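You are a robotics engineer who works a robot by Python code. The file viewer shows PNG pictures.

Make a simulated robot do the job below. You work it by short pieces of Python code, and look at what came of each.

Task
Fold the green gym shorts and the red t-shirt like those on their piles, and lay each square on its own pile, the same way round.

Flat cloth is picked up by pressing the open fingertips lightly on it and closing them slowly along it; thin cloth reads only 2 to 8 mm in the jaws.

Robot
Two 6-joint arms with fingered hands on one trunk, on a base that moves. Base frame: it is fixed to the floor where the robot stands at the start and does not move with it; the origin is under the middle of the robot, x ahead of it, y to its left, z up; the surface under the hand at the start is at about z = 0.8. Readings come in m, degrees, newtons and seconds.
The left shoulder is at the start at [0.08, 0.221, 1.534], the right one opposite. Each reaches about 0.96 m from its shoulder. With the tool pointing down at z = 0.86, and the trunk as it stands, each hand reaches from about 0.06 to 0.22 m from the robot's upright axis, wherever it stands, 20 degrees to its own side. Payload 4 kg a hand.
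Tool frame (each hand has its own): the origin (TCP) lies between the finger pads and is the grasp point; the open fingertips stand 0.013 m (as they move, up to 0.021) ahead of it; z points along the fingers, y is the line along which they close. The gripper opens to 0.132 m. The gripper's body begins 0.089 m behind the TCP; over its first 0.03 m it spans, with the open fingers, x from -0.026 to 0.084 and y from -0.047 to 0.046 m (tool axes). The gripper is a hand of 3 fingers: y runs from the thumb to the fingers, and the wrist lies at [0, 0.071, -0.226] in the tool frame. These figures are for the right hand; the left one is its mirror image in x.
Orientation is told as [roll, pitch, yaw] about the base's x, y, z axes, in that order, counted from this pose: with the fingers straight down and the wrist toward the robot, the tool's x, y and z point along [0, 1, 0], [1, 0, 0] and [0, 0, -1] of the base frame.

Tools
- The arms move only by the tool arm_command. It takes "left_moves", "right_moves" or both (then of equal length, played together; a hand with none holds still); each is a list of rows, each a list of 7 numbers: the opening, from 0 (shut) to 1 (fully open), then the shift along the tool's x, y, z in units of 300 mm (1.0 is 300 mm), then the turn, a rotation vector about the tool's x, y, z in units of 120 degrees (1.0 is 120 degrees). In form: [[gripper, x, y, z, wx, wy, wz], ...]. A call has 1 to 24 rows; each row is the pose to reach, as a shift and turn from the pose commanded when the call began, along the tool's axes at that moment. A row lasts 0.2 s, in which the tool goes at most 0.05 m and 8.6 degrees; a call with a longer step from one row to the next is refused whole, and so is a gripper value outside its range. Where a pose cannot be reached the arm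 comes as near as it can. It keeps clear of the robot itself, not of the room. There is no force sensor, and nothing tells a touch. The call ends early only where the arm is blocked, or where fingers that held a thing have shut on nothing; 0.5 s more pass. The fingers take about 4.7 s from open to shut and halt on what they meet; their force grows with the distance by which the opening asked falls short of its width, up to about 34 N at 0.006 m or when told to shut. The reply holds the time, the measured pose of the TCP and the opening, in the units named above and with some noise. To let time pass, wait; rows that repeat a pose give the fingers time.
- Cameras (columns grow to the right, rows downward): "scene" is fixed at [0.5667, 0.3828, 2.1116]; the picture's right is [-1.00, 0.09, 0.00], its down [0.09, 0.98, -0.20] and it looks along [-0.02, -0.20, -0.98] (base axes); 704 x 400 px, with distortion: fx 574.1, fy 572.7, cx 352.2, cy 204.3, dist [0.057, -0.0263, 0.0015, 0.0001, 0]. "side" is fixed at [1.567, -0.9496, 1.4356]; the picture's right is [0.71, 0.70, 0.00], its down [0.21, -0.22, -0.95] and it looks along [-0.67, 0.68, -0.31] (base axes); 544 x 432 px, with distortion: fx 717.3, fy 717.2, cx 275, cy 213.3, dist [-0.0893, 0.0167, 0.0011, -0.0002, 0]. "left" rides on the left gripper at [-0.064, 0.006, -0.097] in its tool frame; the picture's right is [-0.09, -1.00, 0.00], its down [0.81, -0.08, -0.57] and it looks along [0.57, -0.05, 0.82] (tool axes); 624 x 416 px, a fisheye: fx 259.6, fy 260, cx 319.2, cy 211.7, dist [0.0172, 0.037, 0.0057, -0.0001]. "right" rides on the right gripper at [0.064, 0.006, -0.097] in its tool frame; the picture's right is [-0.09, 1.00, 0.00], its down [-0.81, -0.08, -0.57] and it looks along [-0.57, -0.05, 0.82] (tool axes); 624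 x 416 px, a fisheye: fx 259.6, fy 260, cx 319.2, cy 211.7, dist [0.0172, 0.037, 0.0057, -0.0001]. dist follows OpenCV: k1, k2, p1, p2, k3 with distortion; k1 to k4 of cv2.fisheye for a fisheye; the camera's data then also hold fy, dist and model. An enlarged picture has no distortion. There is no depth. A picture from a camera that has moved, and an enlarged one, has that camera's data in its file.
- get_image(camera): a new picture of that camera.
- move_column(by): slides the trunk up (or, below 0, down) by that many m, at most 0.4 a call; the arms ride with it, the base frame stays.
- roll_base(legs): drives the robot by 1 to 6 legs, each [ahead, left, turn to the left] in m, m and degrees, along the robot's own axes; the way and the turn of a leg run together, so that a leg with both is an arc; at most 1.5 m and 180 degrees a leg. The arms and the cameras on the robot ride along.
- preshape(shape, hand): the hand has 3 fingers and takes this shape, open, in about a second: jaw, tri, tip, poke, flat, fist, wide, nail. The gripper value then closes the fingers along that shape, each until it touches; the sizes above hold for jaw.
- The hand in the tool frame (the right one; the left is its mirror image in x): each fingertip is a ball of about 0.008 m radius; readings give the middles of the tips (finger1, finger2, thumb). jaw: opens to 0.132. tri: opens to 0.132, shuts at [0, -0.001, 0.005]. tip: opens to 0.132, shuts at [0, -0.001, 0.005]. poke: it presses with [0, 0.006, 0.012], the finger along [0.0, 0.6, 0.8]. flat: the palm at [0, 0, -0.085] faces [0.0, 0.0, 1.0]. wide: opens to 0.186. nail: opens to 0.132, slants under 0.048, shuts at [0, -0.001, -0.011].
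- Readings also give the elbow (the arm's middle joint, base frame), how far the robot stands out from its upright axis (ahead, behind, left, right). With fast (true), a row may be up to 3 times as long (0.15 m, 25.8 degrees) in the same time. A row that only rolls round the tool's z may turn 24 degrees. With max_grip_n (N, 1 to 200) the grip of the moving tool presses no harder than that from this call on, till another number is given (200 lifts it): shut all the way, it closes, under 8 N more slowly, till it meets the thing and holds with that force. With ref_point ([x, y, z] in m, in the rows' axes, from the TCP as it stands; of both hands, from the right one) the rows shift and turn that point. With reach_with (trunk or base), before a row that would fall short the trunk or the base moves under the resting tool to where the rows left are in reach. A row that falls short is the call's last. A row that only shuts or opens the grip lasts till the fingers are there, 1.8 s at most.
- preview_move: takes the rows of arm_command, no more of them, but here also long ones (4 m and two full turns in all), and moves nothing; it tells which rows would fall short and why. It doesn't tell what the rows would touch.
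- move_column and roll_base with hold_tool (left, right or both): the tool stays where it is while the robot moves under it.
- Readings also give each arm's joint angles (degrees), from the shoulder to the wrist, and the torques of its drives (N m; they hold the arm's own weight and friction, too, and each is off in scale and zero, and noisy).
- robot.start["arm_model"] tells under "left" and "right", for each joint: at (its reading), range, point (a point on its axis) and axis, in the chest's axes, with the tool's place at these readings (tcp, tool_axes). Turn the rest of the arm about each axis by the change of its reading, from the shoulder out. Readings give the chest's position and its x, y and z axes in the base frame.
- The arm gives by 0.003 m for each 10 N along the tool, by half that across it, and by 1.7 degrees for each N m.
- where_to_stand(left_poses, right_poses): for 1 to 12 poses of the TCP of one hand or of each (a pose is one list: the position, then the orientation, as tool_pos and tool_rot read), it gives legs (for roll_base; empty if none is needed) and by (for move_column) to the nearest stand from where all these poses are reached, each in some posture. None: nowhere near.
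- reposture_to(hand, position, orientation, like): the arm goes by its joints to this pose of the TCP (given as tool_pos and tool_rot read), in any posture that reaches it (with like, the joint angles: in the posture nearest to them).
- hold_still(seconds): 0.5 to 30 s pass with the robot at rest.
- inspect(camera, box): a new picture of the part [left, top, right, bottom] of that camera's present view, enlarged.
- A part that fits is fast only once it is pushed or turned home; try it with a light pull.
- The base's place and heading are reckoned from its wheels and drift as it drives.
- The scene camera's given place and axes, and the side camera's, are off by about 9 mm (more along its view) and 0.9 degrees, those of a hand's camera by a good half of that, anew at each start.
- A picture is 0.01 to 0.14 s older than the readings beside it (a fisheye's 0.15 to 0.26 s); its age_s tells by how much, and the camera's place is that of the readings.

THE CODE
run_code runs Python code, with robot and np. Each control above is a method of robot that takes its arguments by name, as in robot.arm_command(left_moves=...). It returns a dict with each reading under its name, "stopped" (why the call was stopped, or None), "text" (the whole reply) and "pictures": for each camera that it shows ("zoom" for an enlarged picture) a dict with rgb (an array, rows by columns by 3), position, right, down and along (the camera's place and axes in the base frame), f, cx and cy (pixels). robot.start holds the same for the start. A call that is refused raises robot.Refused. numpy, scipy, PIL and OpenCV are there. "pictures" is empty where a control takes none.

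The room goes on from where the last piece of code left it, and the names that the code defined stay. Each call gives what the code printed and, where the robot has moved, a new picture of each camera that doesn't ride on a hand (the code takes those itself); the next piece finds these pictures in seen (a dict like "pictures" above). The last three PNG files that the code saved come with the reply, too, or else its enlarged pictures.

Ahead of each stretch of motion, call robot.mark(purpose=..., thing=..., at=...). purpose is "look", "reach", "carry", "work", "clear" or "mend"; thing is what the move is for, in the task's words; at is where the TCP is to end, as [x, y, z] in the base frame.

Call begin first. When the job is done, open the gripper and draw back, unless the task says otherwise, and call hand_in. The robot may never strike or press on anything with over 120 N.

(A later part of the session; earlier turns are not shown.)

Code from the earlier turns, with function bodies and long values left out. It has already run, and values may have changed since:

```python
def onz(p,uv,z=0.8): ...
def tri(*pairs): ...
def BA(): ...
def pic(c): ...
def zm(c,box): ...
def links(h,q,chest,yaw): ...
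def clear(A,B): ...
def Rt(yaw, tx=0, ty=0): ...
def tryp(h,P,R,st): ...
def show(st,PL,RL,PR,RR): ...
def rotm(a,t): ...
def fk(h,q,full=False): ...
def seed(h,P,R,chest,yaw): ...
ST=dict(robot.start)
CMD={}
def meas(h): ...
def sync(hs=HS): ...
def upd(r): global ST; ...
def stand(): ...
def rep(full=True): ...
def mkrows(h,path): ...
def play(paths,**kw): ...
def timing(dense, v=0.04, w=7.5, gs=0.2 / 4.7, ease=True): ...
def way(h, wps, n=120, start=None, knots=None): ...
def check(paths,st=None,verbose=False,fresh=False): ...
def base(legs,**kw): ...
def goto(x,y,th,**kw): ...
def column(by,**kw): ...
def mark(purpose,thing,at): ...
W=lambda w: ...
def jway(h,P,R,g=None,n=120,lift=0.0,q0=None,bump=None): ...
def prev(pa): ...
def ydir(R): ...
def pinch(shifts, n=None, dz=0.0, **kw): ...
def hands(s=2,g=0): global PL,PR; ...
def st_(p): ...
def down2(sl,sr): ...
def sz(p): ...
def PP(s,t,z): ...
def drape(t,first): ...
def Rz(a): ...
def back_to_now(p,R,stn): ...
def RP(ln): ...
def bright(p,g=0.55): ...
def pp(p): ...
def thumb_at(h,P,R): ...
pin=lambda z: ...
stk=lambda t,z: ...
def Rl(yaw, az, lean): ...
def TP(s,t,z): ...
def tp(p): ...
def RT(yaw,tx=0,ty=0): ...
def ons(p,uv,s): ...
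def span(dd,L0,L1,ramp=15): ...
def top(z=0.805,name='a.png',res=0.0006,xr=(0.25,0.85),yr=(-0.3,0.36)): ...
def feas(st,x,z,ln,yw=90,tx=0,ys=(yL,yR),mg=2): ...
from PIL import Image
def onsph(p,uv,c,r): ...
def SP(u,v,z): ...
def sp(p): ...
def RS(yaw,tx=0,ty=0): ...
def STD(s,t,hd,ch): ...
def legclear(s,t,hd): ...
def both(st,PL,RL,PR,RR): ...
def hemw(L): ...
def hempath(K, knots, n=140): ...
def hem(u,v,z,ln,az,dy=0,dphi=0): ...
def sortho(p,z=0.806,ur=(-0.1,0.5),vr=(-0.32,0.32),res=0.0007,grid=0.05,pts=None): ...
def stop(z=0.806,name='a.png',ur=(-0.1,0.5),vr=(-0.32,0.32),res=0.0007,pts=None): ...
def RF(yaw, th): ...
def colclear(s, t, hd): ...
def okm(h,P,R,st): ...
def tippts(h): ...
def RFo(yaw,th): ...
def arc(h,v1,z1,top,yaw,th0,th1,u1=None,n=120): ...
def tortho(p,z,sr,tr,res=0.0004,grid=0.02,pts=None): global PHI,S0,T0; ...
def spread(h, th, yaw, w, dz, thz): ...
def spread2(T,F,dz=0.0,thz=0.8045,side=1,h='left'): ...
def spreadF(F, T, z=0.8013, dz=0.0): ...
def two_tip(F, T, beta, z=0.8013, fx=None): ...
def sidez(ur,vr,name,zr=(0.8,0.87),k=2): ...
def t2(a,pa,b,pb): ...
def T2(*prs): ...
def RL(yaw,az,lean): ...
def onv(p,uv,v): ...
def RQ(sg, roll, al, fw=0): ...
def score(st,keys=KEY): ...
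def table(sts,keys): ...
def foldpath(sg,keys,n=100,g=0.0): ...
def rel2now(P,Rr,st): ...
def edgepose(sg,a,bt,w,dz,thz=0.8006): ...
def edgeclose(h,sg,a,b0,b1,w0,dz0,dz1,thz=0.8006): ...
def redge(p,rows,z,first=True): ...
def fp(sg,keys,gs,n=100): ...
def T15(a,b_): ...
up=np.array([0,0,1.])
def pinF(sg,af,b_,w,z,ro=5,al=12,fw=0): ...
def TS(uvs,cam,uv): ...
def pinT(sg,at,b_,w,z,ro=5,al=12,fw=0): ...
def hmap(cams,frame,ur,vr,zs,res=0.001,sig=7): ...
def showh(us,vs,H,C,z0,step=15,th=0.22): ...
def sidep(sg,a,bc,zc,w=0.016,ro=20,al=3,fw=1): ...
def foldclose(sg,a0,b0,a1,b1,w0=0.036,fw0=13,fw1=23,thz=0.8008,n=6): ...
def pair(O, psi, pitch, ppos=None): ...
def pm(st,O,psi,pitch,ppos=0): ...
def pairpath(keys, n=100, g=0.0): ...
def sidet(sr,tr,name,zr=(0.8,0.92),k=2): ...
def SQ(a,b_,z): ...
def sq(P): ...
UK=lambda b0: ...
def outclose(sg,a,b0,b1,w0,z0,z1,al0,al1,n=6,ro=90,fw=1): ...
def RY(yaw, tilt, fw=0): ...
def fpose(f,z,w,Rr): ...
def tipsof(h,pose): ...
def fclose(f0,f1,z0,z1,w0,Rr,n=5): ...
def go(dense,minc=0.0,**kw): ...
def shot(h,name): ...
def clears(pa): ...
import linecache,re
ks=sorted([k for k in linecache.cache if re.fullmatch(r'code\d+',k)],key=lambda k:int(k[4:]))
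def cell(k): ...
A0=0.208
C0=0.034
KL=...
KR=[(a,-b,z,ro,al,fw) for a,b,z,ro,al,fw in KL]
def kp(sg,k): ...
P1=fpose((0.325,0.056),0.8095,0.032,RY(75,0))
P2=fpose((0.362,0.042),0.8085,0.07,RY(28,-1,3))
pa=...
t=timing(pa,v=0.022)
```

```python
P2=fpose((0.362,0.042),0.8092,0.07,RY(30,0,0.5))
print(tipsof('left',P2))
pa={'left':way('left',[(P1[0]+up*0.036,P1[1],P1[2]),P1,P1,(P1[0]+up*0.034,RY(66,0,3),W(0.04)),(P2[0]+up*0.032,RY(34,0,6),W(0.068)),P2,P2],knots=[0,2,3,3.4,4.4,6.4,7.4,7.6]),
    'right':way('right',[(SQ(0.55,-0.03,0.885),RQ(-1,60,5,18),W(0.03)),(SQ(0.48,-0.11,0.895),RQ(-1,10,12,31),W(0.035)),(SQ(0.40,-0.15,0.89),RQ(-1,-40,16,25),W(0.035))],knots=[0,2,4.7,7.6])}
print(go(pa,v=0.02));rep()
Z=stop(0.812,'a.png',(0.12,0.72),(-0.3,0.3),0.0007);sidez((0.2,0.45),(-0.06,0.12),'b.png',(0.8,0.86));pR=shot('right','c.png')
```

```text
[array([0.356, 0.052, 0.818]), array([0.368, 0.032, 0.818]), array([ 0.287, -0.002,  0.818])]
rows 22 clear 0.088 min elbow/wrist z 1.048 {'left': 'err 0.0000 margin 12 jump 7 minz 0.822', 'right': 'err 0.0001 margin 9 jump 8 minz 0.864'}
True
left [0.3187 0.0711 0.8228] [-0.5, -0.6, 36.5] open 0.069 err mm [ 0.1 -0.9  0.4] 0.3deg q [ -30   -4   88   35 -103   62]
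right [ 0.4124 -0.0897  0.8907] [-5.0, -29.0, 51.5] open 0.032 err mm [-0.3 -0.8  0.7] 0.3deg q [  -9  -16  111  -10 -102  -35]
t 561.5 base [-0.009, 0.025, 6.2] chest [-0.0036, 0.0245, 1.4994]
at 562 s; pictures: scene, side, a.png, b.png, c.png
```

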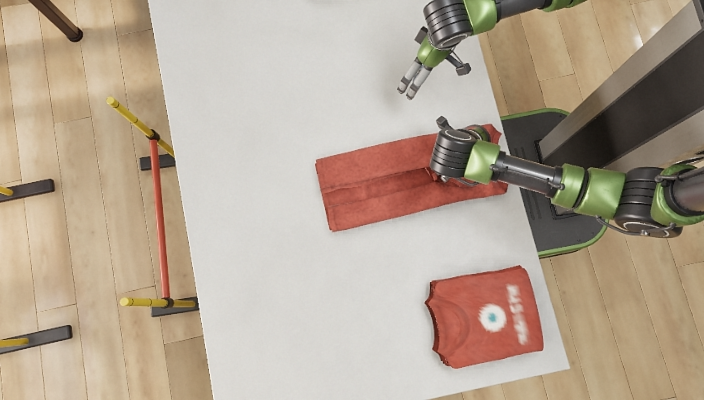

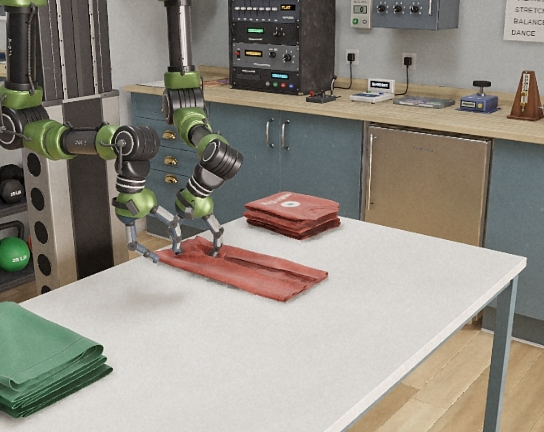

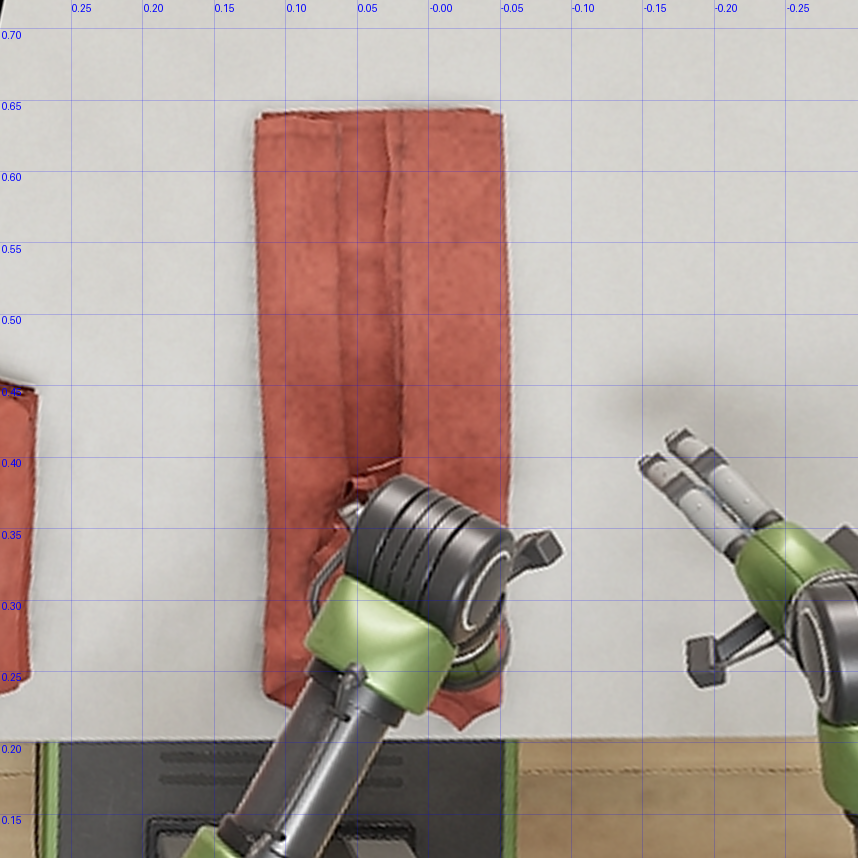

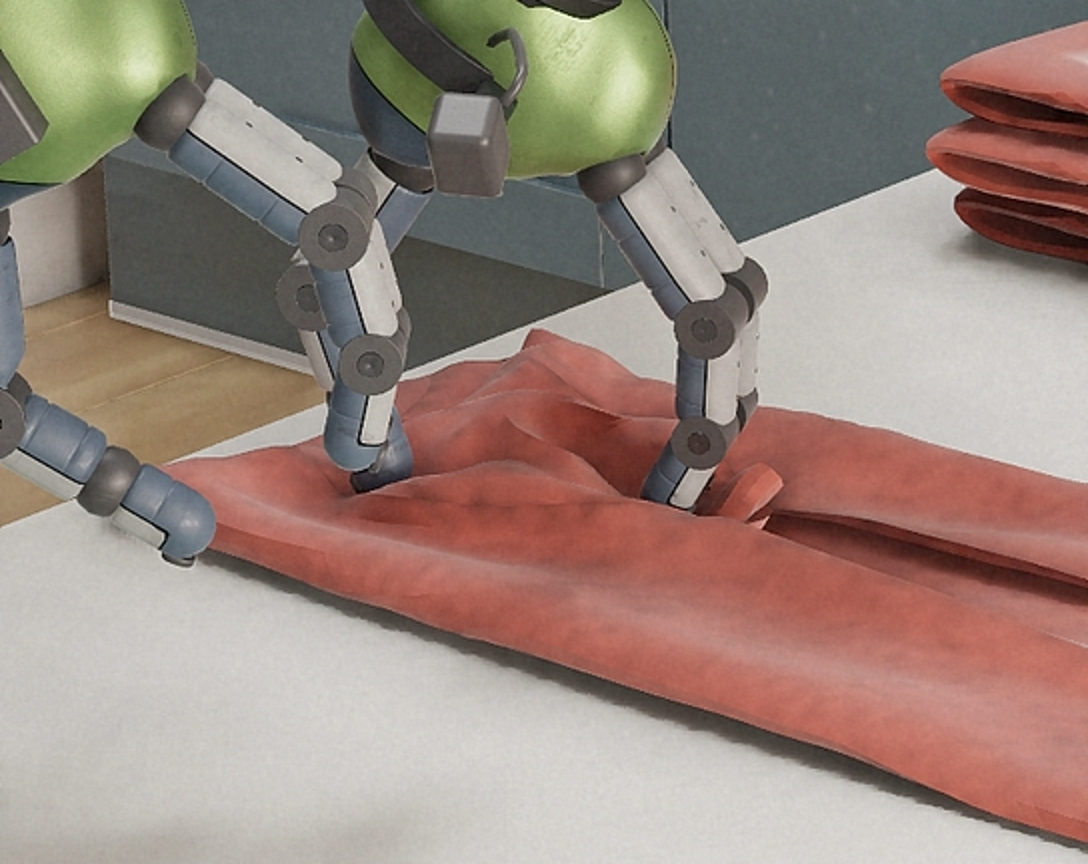

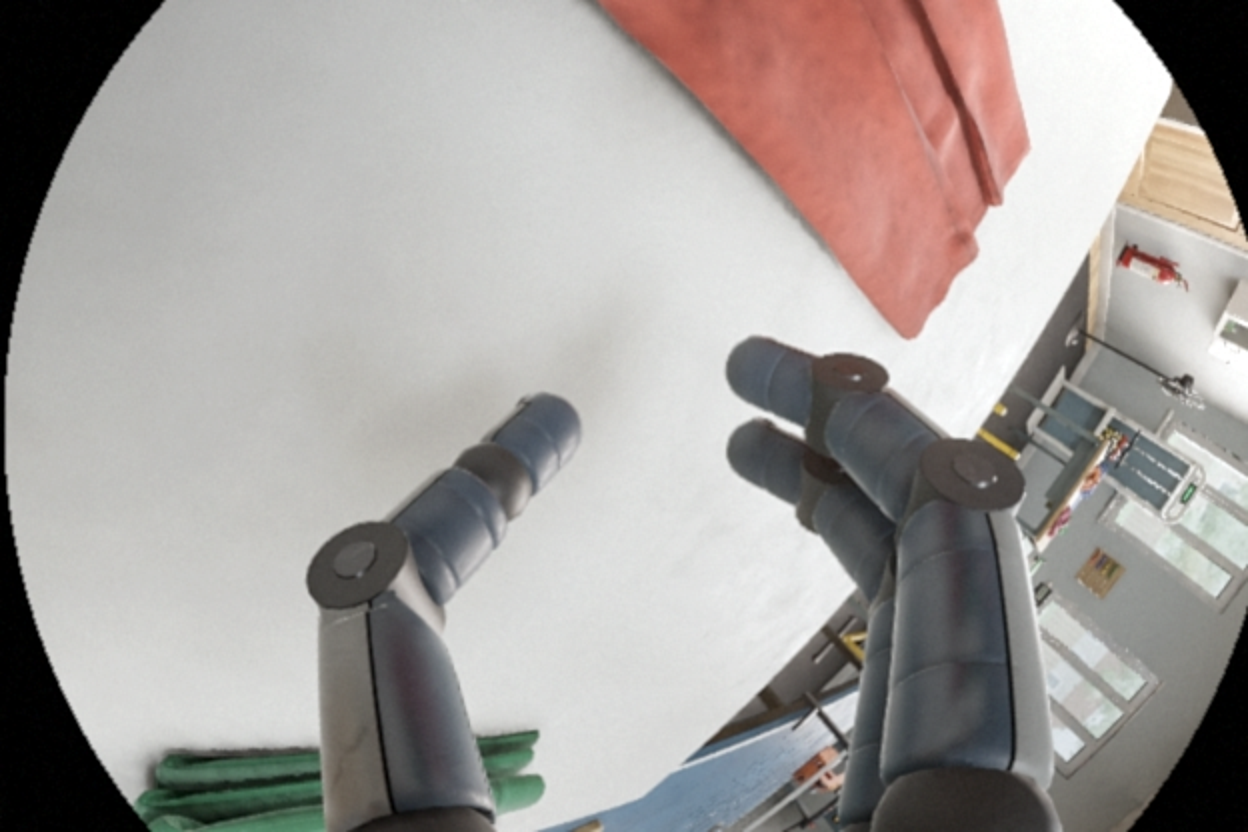

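```python
def edg(sg,a,bt,w,al,thz=0.8005,fw=0):
    Rr=RQ(sg,-90,al,fw);return SQ(a,bt,thz+0.008)-Rr@np.array([0,-(w/2+0.009),0.004]),Rr,W(w)
EL=edg(1,0.266,0.130,0.03,16);ER=edg(-1,0.266,-0.064,0.03,16)
print(tipsof('left',EL),tipsof('right',ER))
mark('reach','red t-shirt',EL[0])
pa={'left':way('left',[(SQ(0.33,0.026,0.856),RY(28,0,8),W(0.066)),(SQ(0.33,0.07,0.872),RQ(1,-10,10,24),W(0.05)),(SQ(0.295,0.10,0.868),RQ(1,-55,17,14),W(0.036)),(EL[0]+up*0.036,RQ(1,-90,19,0),EL[2])],knots=[0,1,3,5,7]),
    'right':way('right',[(SQ(0.34,-0.11,0.882),RQ(-1,-62,18,15),W(0.033)),(ER[0]+up*0.036,RQ(-1,-90,19,0),ER[2])],knots=[0,4,7])}
t=timing(pa,v=0.025);print(np.array(clears(t)))
print(go(pa,v=0.025));rep()
pL=shot('left','a.png');pR=shot('right','b.png');Z2=sidez((0.2,0.45),(-0.06,0.12),'c.png',(0.8,0.86))
```

```text
[array([0.278, 0.085, 0.82 ]), array([0.254, 0.085, 0.82 ]), array([0.266, 0.13 , 0.808])] [array([ 0.254, -0.019,  0.82 ]), array([ 0.278, -0.019,  0.82 ]), array([ 0.266, -0.064,  0.808])]
[0.098 0.097 0.1   0.101 0.104 0.108 0.112 0.115 0.113 0.111 0.108 0.105
 0.1   0.092 0.083 0.072 0.059 0.048 0.043]
rows 19 clear 0.043 min elbow/wrist z 1.063 {'left': 'err 0.0001 margin 8 jump 8 minz 0.835', 'right': 'err 0.0002 margin 12 jump 3 minz 0.855'}
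True
left [0.2494 0.1521 0.8551] [-0.1, -19.0, -83.5] open 0.03 err mm [-1.  -0.3  0.1] 0.1deg q [-32 -24 112 -18 -99 -59]
right [0.2665 0.0029 0.8557] [-0.3, -19.1, 96.6] open 0.029 err mm [-0.9 -0.4  0.7] 0.3deg q [ -41  -20  110  -16 -103  -51]
t 565.9 base [-0.009, 0.025, 6.2] chest [-0.0044, 0.0249, 1.4994]
at 566 s; pictures: scene, side, a.png, b.png, c.png
```

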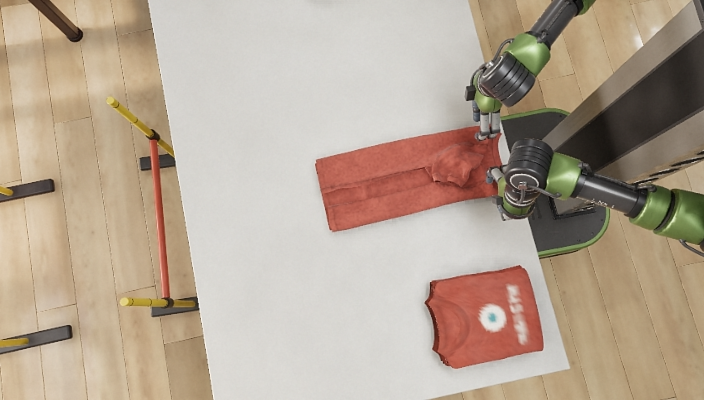

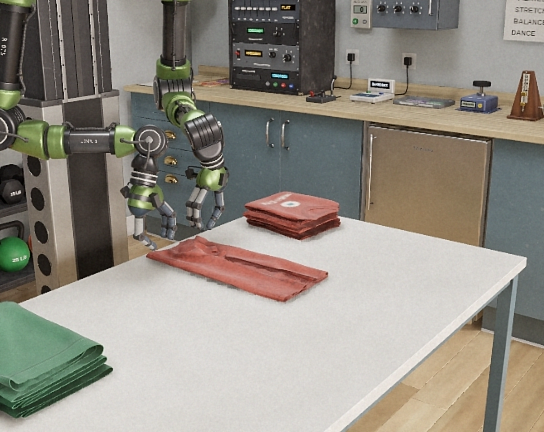

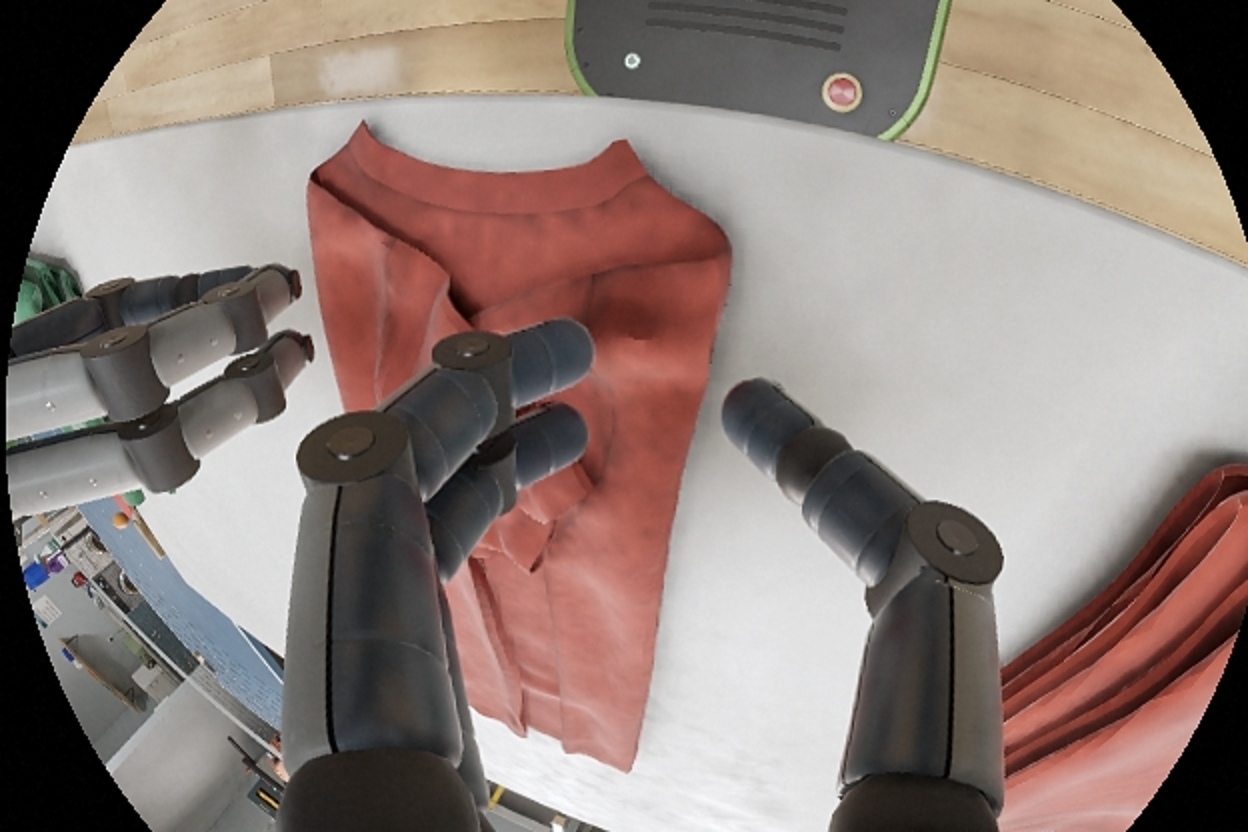

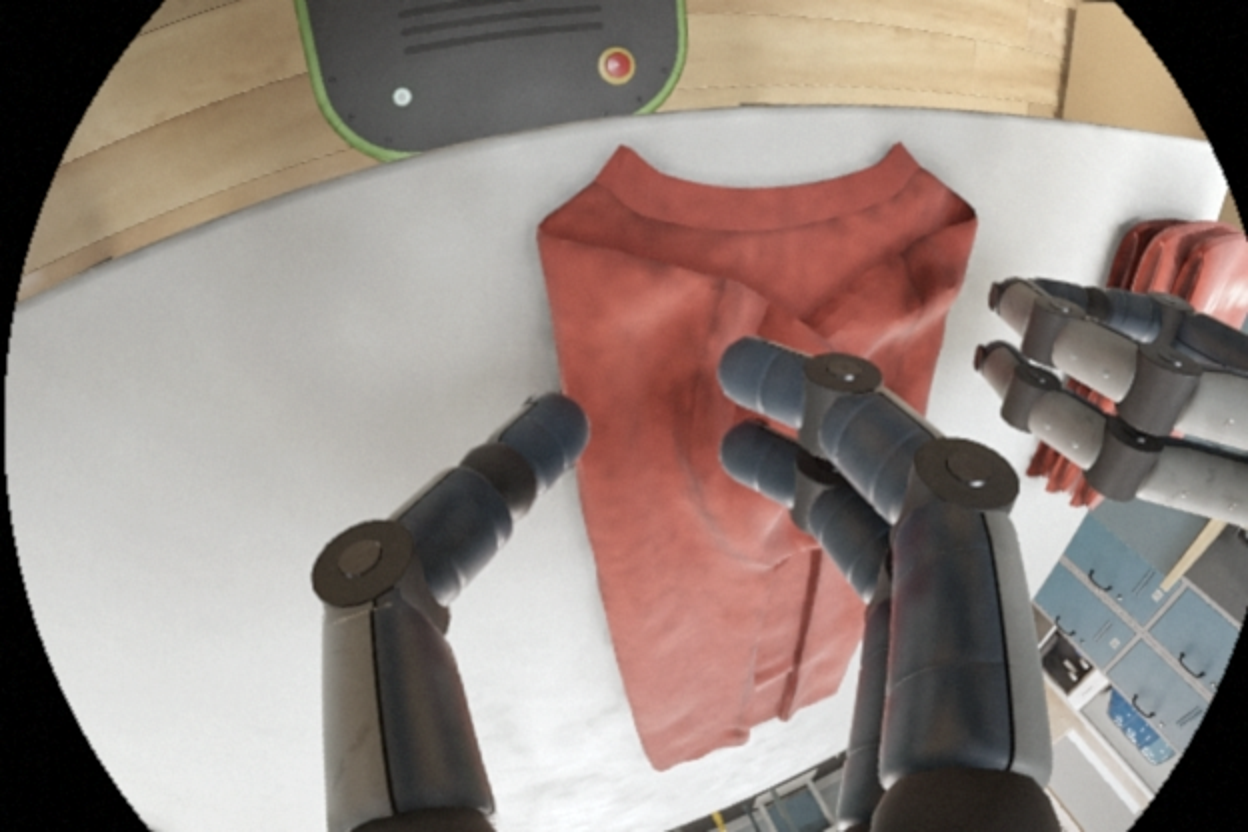

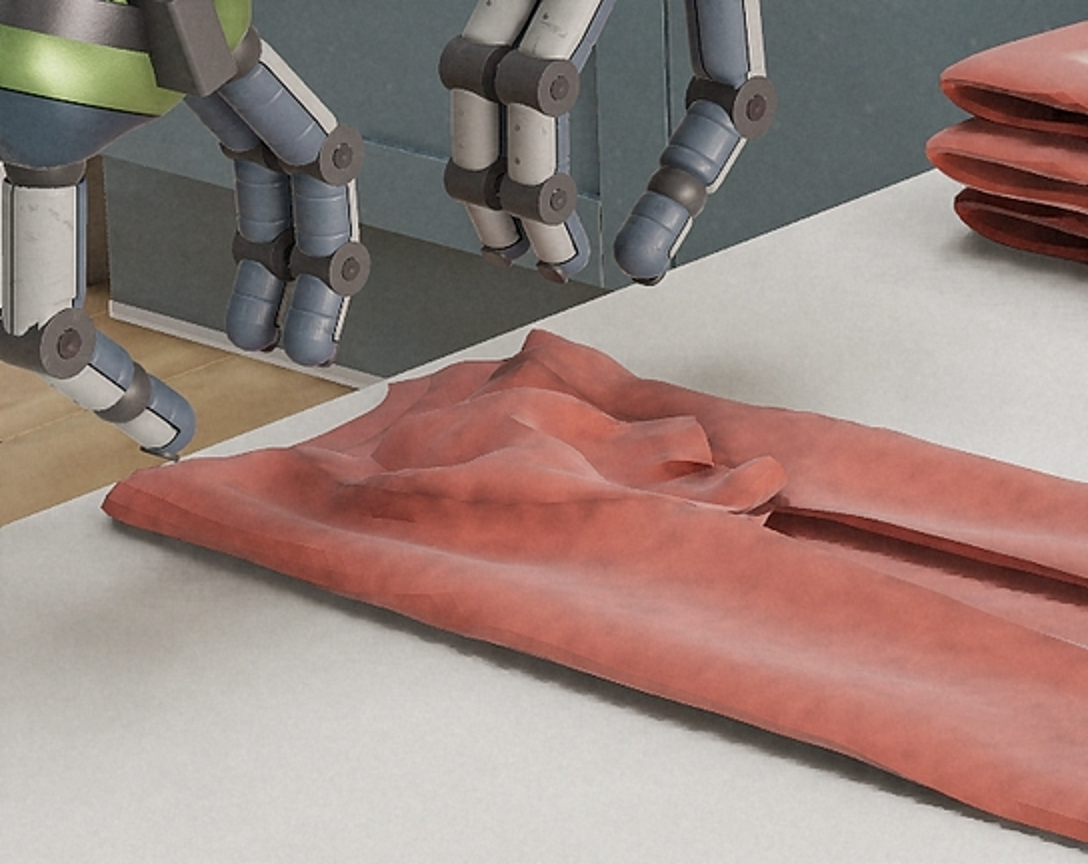

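```python
def T2(a,b,A=None,B=None):
    X,e=tri((A or pL,np.array(a)/2),(B or pR,np.array(b)/2));return sp(X),e
for nm,a,b in [('collar A',(363,121),(622,145)),('collar B',(626,140),(901,143)),('sh A',(309,178),(539,228)),('sh B',(730,246),(976,216)),('hem B',(630,771),(838,692))]:
    print(nm,T2(a,b))
print('B edge',[[sp(onz(pL,np.array(a)/2,z))[:2] for z in (0.808,0.818)] for a in [(727,290),(717,340),(705,390)]])
print('A edge',[[sp(onz(pR,np.array(a)/2,z))[:2] for z in (0.806,0.812)] for a in [(545,280),(553,330),(562,385)]])
Zs=zm('scene',[415,255,555,380]);tortho(bright(Zs,0.9),0.853,(0.21,0.51),(0.26,0.52),0.0004,0.02).save('a.png')
Z=stop(0.812,'b.png',(0.18,0.68),(-0.12,0.18),0.0005)
```

```text
collar A (array([ 0.208, -0.028,  0.804]), [0.0005, 0.0005])
collar B (array([0.211, 0.076, 0.804]), [0.0006, 0.0006])
sh A (array([ 0.227, -0.055,  0.81 ]), [0.0011, 0.0011])
sh B (array([0.236, 0.112, 0.814]), [0.0022, 0.0022])
hem B (array([0.628, 0.119, 0.815]), [0.0004, 0.0004])
B edge [[array([0.248, 0.113]), array([0.245, 0.114])], [array([0.265, 0.112]), array([0.26 , 0.113])], [array([0.283, 0.112]), array([0.277, 0.113])]]
A edge [[array([ 0.242, -0.055]), array([ 0.24 , -0.056])], [array([ 0.258, -0.055]), array([ 0.255, -0.056])], [array([ 0.277, -0.056]), array([ 0.273, -0.056])]]
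at 566 s; pictures: a.png, b.png
```

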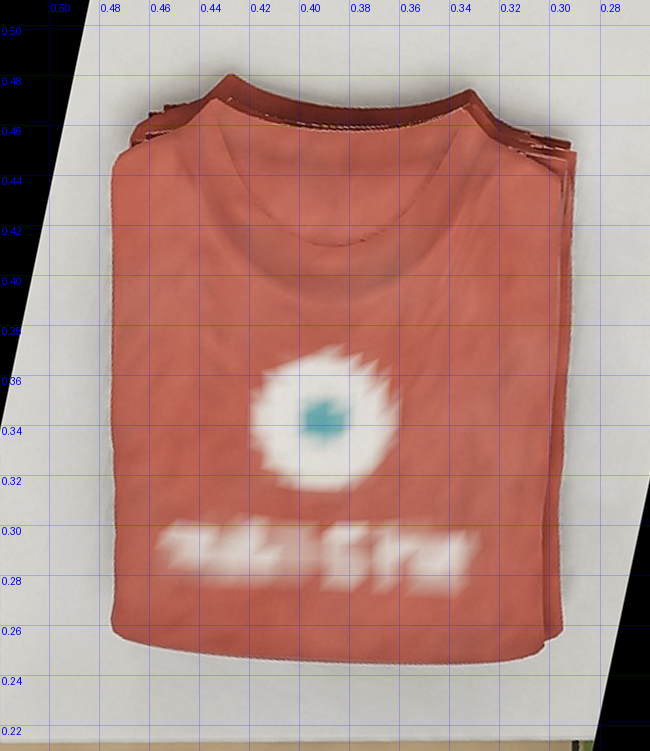

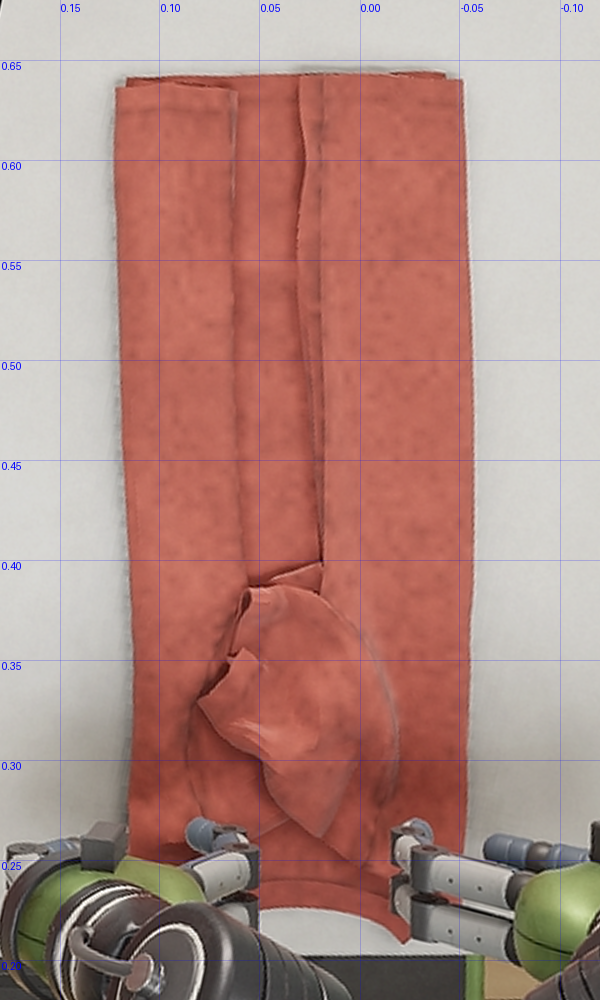

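```python
def eclose(sg,a,b0,b1,w0,al0,al1,n=6,thz=0.8004,fw=0):
    Lp=[edg(sg,a,b0+(b1-b0)*i/n,w0+(0.008-w0)*i/n,al0+(al1-al0)*i/n,thz,fw) for i in range(n+1)]
    return Lp+[(Lp[-1][0],Lp[-1][1],0.0)]*3
EL=eclose(1,0.270,0.1255,0.1045,0.03,14,19);ER=eclose(-1,0.266,-0.0675,-0.0465,0.03,13.5,18)
print(tipsof('left',EL[0]),tipsof('left',EL[6]));print(tipsof('right',ER[0]),tipsof('right',ER[6]))
pa={'left':way('left',[EL[0]]),'right':way('right',[ER[0]])}
if go(pa,v=0.014,minc=-0.012):
    pa={'left':EL[1:],'right':ER[1:]};print(clears(pa));print(prev(pa) and play(pa))
rep();print(ST['left_fingertips'],ST['right_fingertips'])
pL=shot('left','a.png');pR=shot('right','b.png');Z2=sidez((0.2,0.36),(-0.07,0.12),'c.png',(0.8,0.85))
```

```text
[array([0.282, 0.08 , 0.819]), array([0.258, 0.08 , 0.819]), array([0.27 , 0.126, 0.808])] [array([0.282, 0.081, 0.816]), array([0.258, 0.081, 0.816]), array([0.27 , 0.104, 0.808])]
[array([ 0.254, -0.022,  0.818]), array([ 0.278, -0.022,  0.818]), array([ 0.266, -0.067,  0.808])] [array([ 0.254, -0.022,  0.815]), array([ 0.278, -0.022,  0.815]), array([ 0.266, -0.046,  0.808])]
rows 5 clear -0.002 min elbow/wrist z 1.054 {'left': 'err 0.0002 margin 16 jump 2 minz 0.818', 'right': 'err 0.0001 margin 12 jump 2 minz 0.818'}
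[np.float64(0.002), np.float64(0.005), np.float64(0.008), np.float64(0.011), np.float64(0.015), np.float64(0.018), np.float64(0.018), np.float64(0.018), np.float64(0.018)]
True
left [0.2556 0.1383 0.8167] [0.0, -19.1, -83.6] open 0.0092 err mm [-0.4 -0.1  0.3] 0.1deg q [-34 -22 104 -17 -94 -55]
right [0.2658 0.0092 0.8175] [0.0, -18.1, 96.4] open 0.0072 err mm [-0.8 -0.7  1.3] 0.1deg q [-43 -18 102 -16 -98 -48]
t 569.9 base [-0.009, 0.0251, 6.2] chest [-0.0044, 0.025, 1.4994]
[[-0.0117, 0.0079, 0.0031], [0.0124, 0.0077, 0.0029], [0.0002, -0.0045, -0.0012]] [[0.0121, 0.0073, 0.0036], [-0.0121, 0.0073, 0.0032], [0.0005, -0.004, -0.001]]
at 570 s; pictures: scene, side, a.png, b.png, c.png
```

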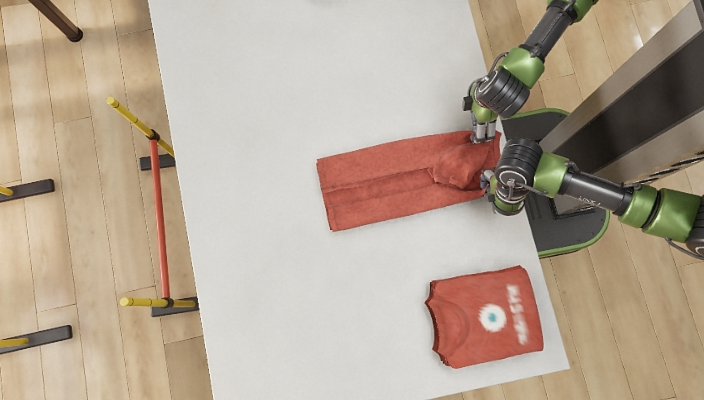

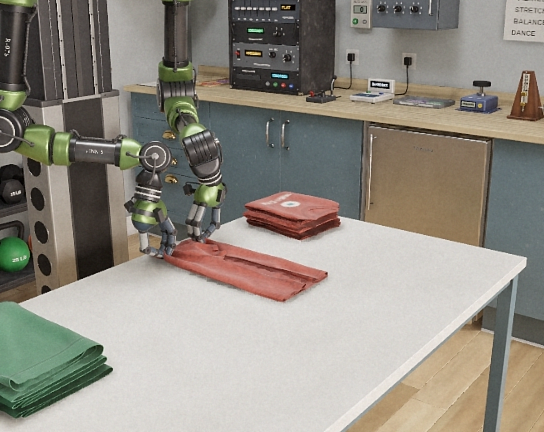

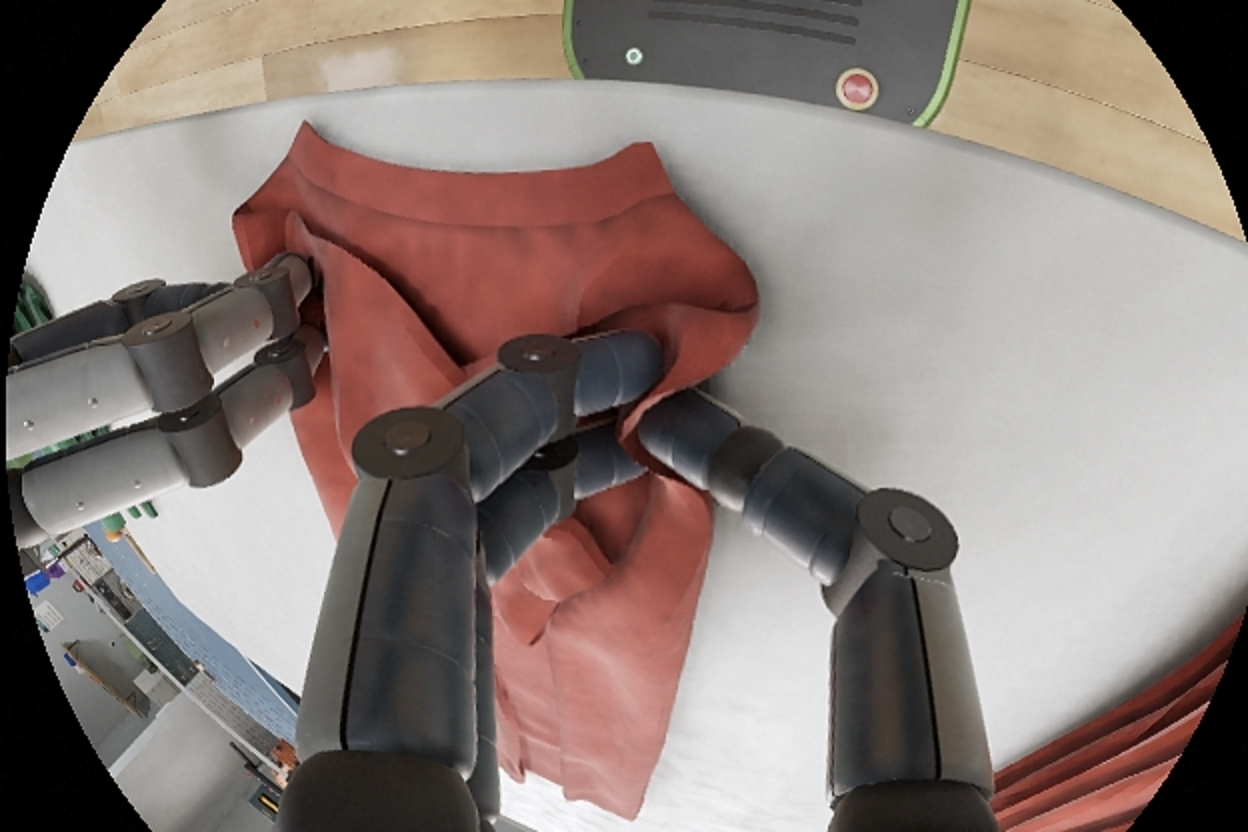

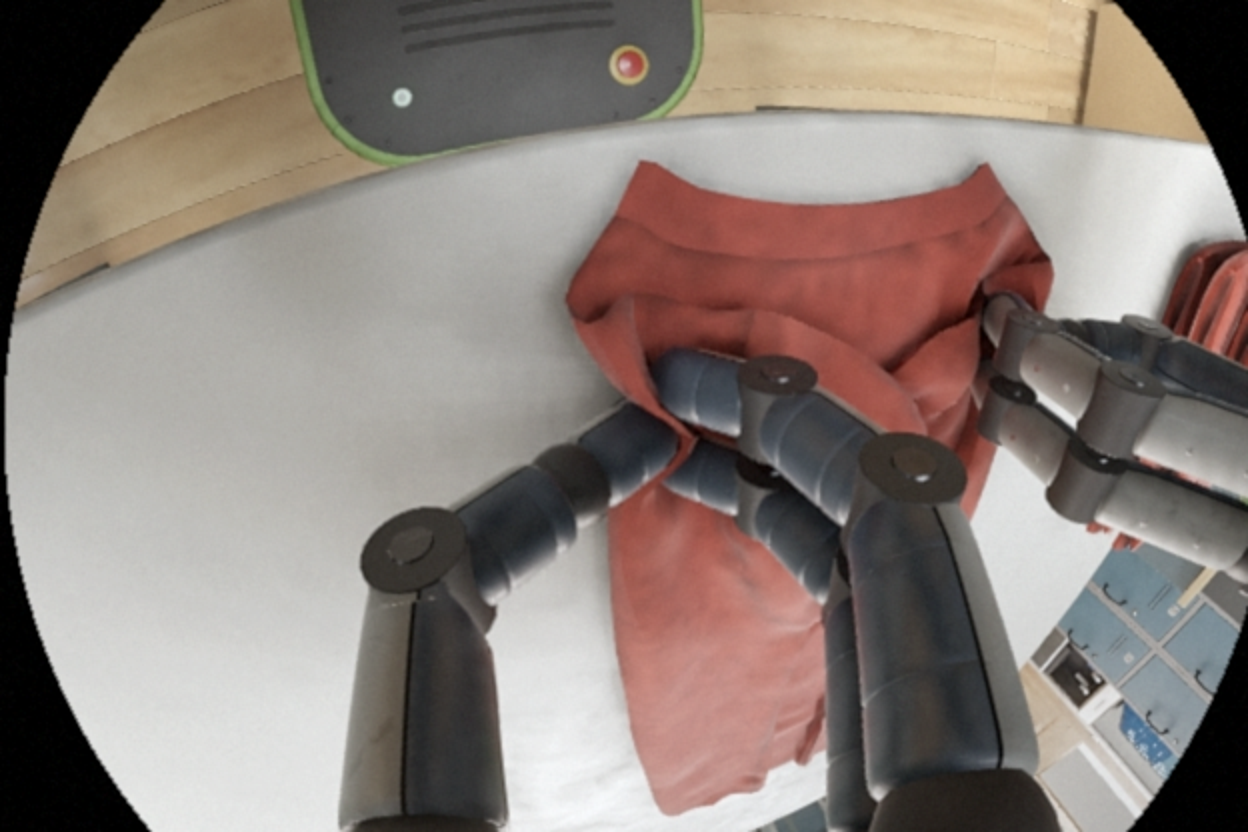

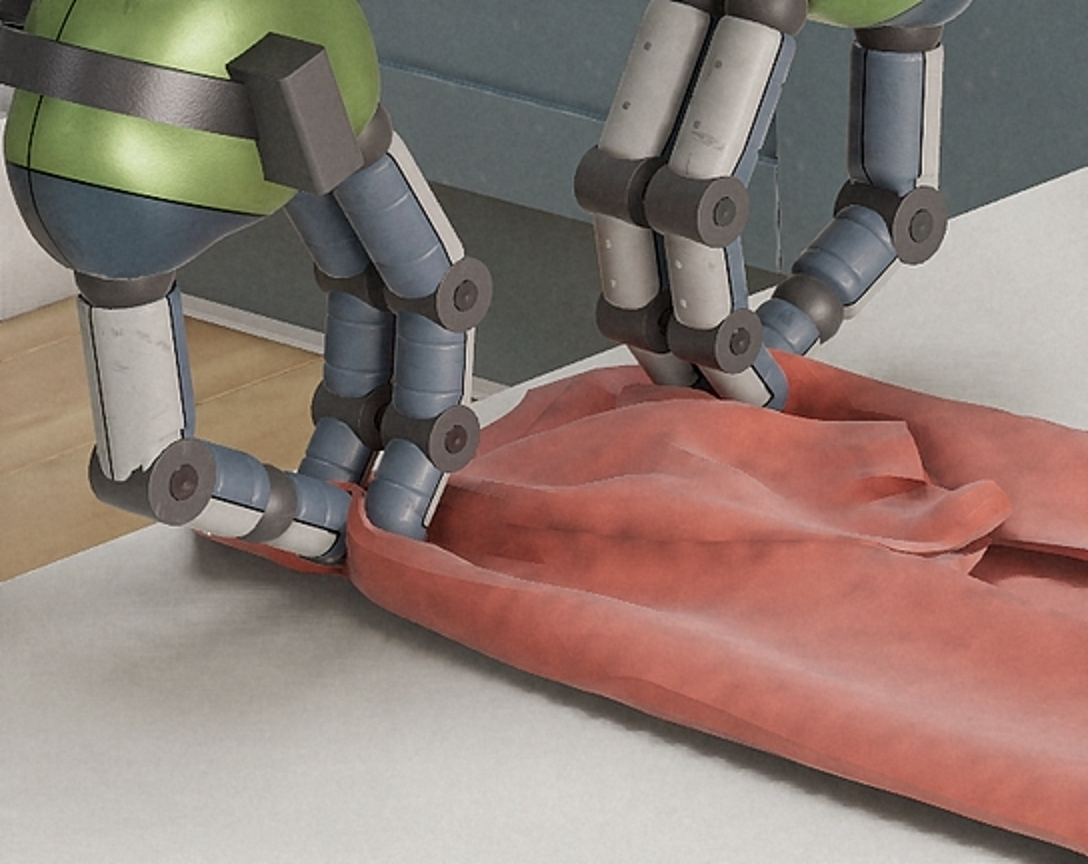

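```python
l0=sq(CMD['left'][0]);r0=sq(CMD['right'][0]);print(l0,r0)
KL=[(*l0,-90,19,0),(0.280,0.098,0.865,-82,22,9),(0.335,0.102,0.918,-45,22,27),(0.43,0.105,0.948,3,20,36),(0.52,0.107,0.935,48,20,26),(0.572,0.110,0.905,76,20,15)]
KR=[(*r0,-90,18,0),(0.276,-0.040,0.865,-82,21,9),(0.331,-0.042,0.918,-45,20,27),(0.426,-0.043,0.948,3,17,36),(0.516,-0.044,0.935,48,17,26),(0.568,-0.046,0.905,76,18,15)]
mark('work','red t-shirt',SQ(0.612,0.11,0.845))
dd={'left':foldpath(1,KL),'right':foldpath(-1,KR)}
print(go(dd,v=0.022,w=7));rep()
Z=stop(0.83,'a.png',(0.33,0.73),(-0.17,0.23),0.0005);Z2=sidez((0.4,0.68),(-0.08,0.14),'b.png',(0.8,0.95))
L=pic('left');R=pic('right');Image.fromarray(np.hstack([L['rgb'],R['rgb']])).resize((1872,624),Image.BICUBIC).save('c.png')
```

```text
[0.27  0.094 0.816] [ 0.266 -0.035  0.816]
rows 28 clear 0.029 min elbow/wrist z 1.063 {'left': 'err 0.0002 margin 9 jump 6 minz 0.827', 'right': 'err 0.0001 margin 11 jump 6 minz 0.827'}
True
left [0.5534 0.1891 0.9049] [-20.3, 15.0, 77.1] open 0.008 err mm [-0.8  0.2 -0.1] 0.3deg q [  3  12  76  58 -92  63]
right [0.5669 0.0333 0.9053] [19.6, 12.9, -64.7] open 0.0068 err mm [-1.  -0.2  0.3] 0.3deg q [ -4  12  78  56 -87  68]
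t 576.7 base [-0.009, 0.025, 6.2] chest [-0.0016, 0.0253, 1.4994]
at 578 s; pictures: scene, side, a.png, b.png, c.png
```

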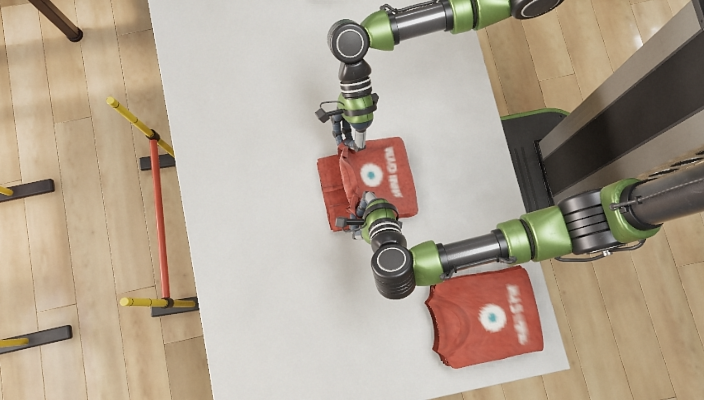

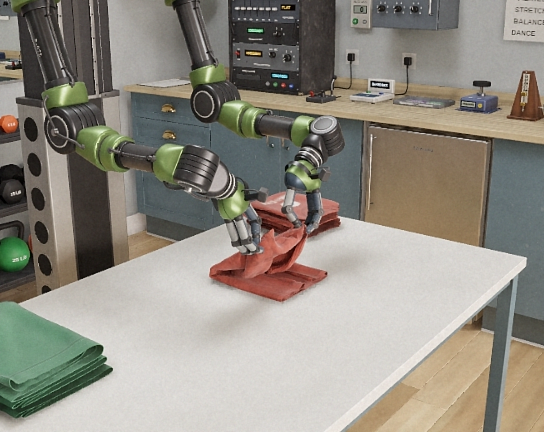

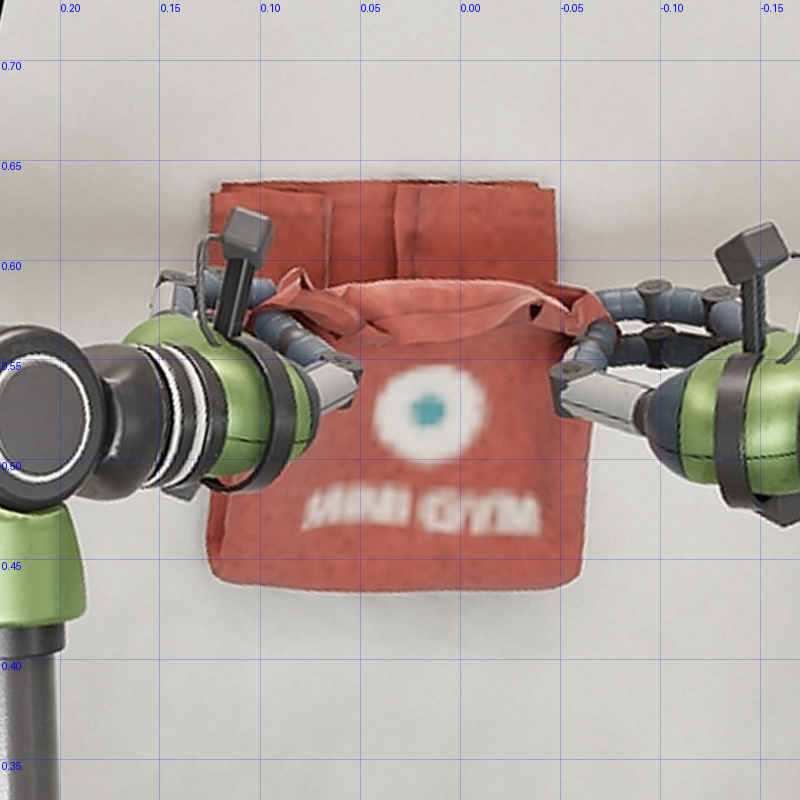

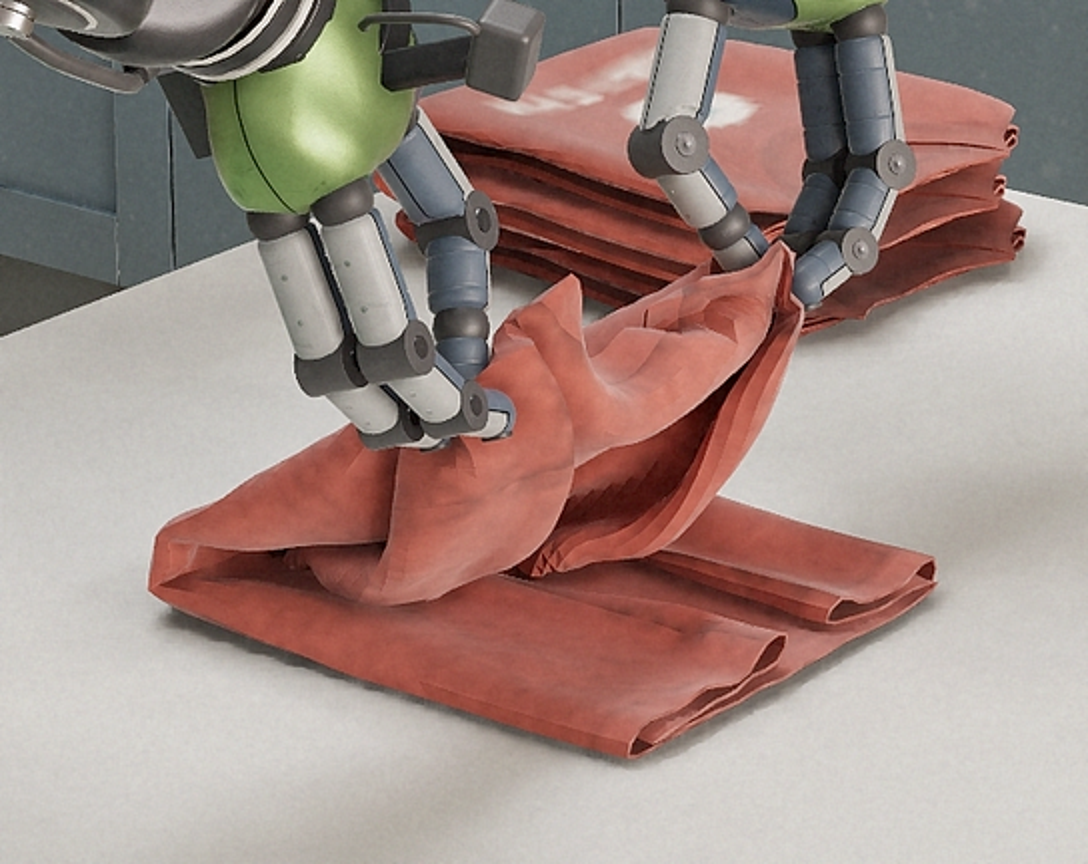

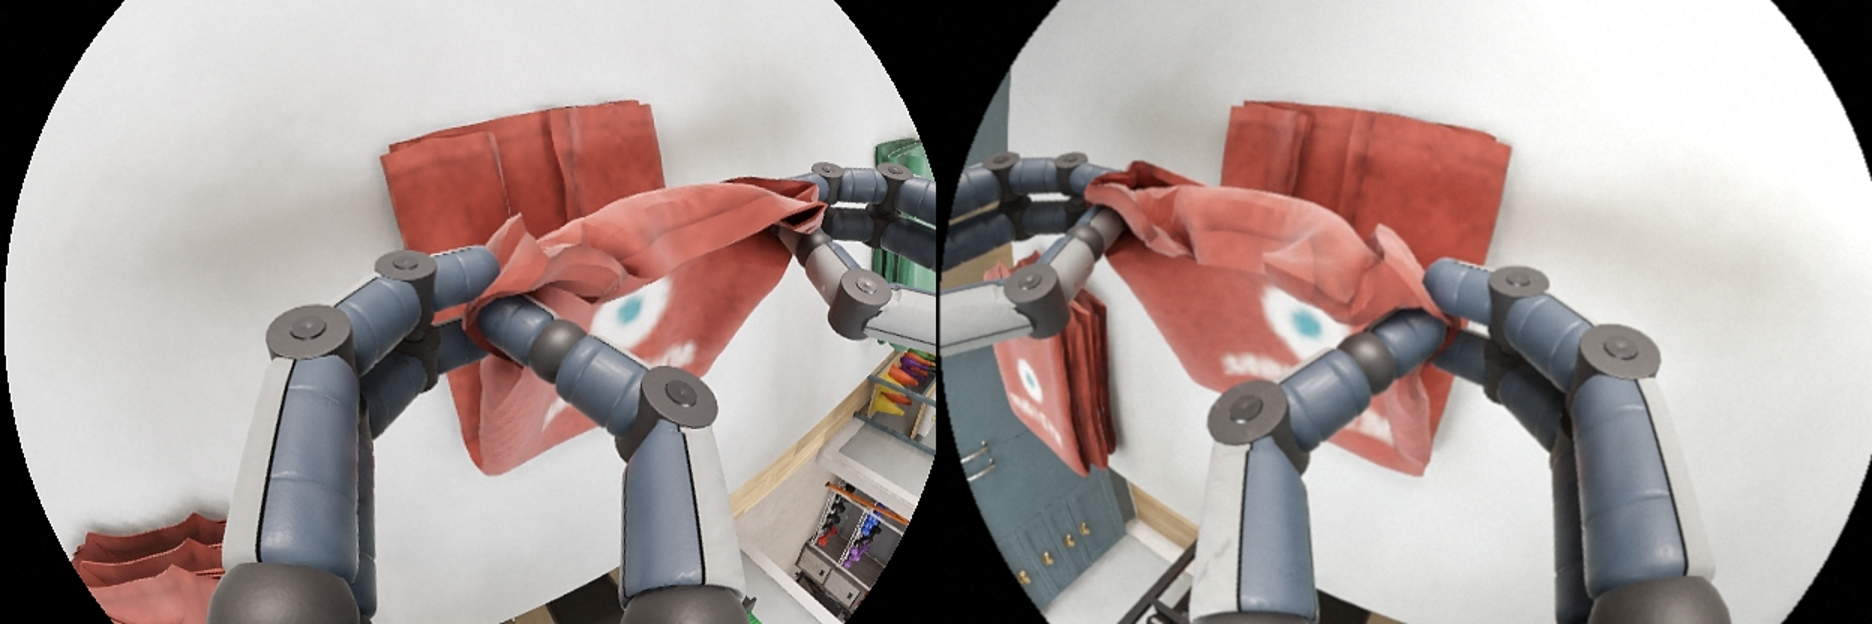

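```python
K2L=(0.590,0.116,0.890,102,24,7);K2R=(0.586,-0.052,0.890,102,22,7)
dd={'left':foldpath(1,[KL[-1],K2L]),'right':foldpath(-1,[KR[-1],K2R])}
print(go(dd,v=0.01,w=6));rep()
def views(z=0.84,zr=(0.8,0.92)):
    global Z,Z2,L,R
    Z=stop(z,'a.png',(0.38,0.73),(-0.15,0.21),0.00045);Z2=sidez((0.42,0.68),(-0.08,0.14),'b.png',zr)
    L=pic('left');R=pic('right');Image.fromarray(np.hstack([L['rgb'],R['rgb']])).resize((1872,624),Image.BICUBIC).save('c.png')
views(0.86)
```

```text
rows 7 clear 0.087 min elbow/wrist z 1.065 {'left': 'err 0.0002 margin 24 jump 4 minz 0.890', 'right': 'err 0.0002 margin 29 jump 4 minz 0.890'}
True
left [0.571  0.1969 0.8904] [-2.3, 24.9, 106.3] open 0.0078 err mm [-0.4 -0.   0.4] 0.2deg q [  5  16  66  66 -80  84]
right [0.5861 0.0291 0.8908] [2.7, 22.9, -93.7] open 0.0068 err mm [-0.3 -0.5  0.8] 0.2deg q [ -2  15  69  64 -75  88]
t 581.3 base [-0.009, 0.025, 6.2] chest [-0.0014, 0.0253, 1.4994]
at 582 s; pictures: scene, side, a.png, b.png, c.png
```

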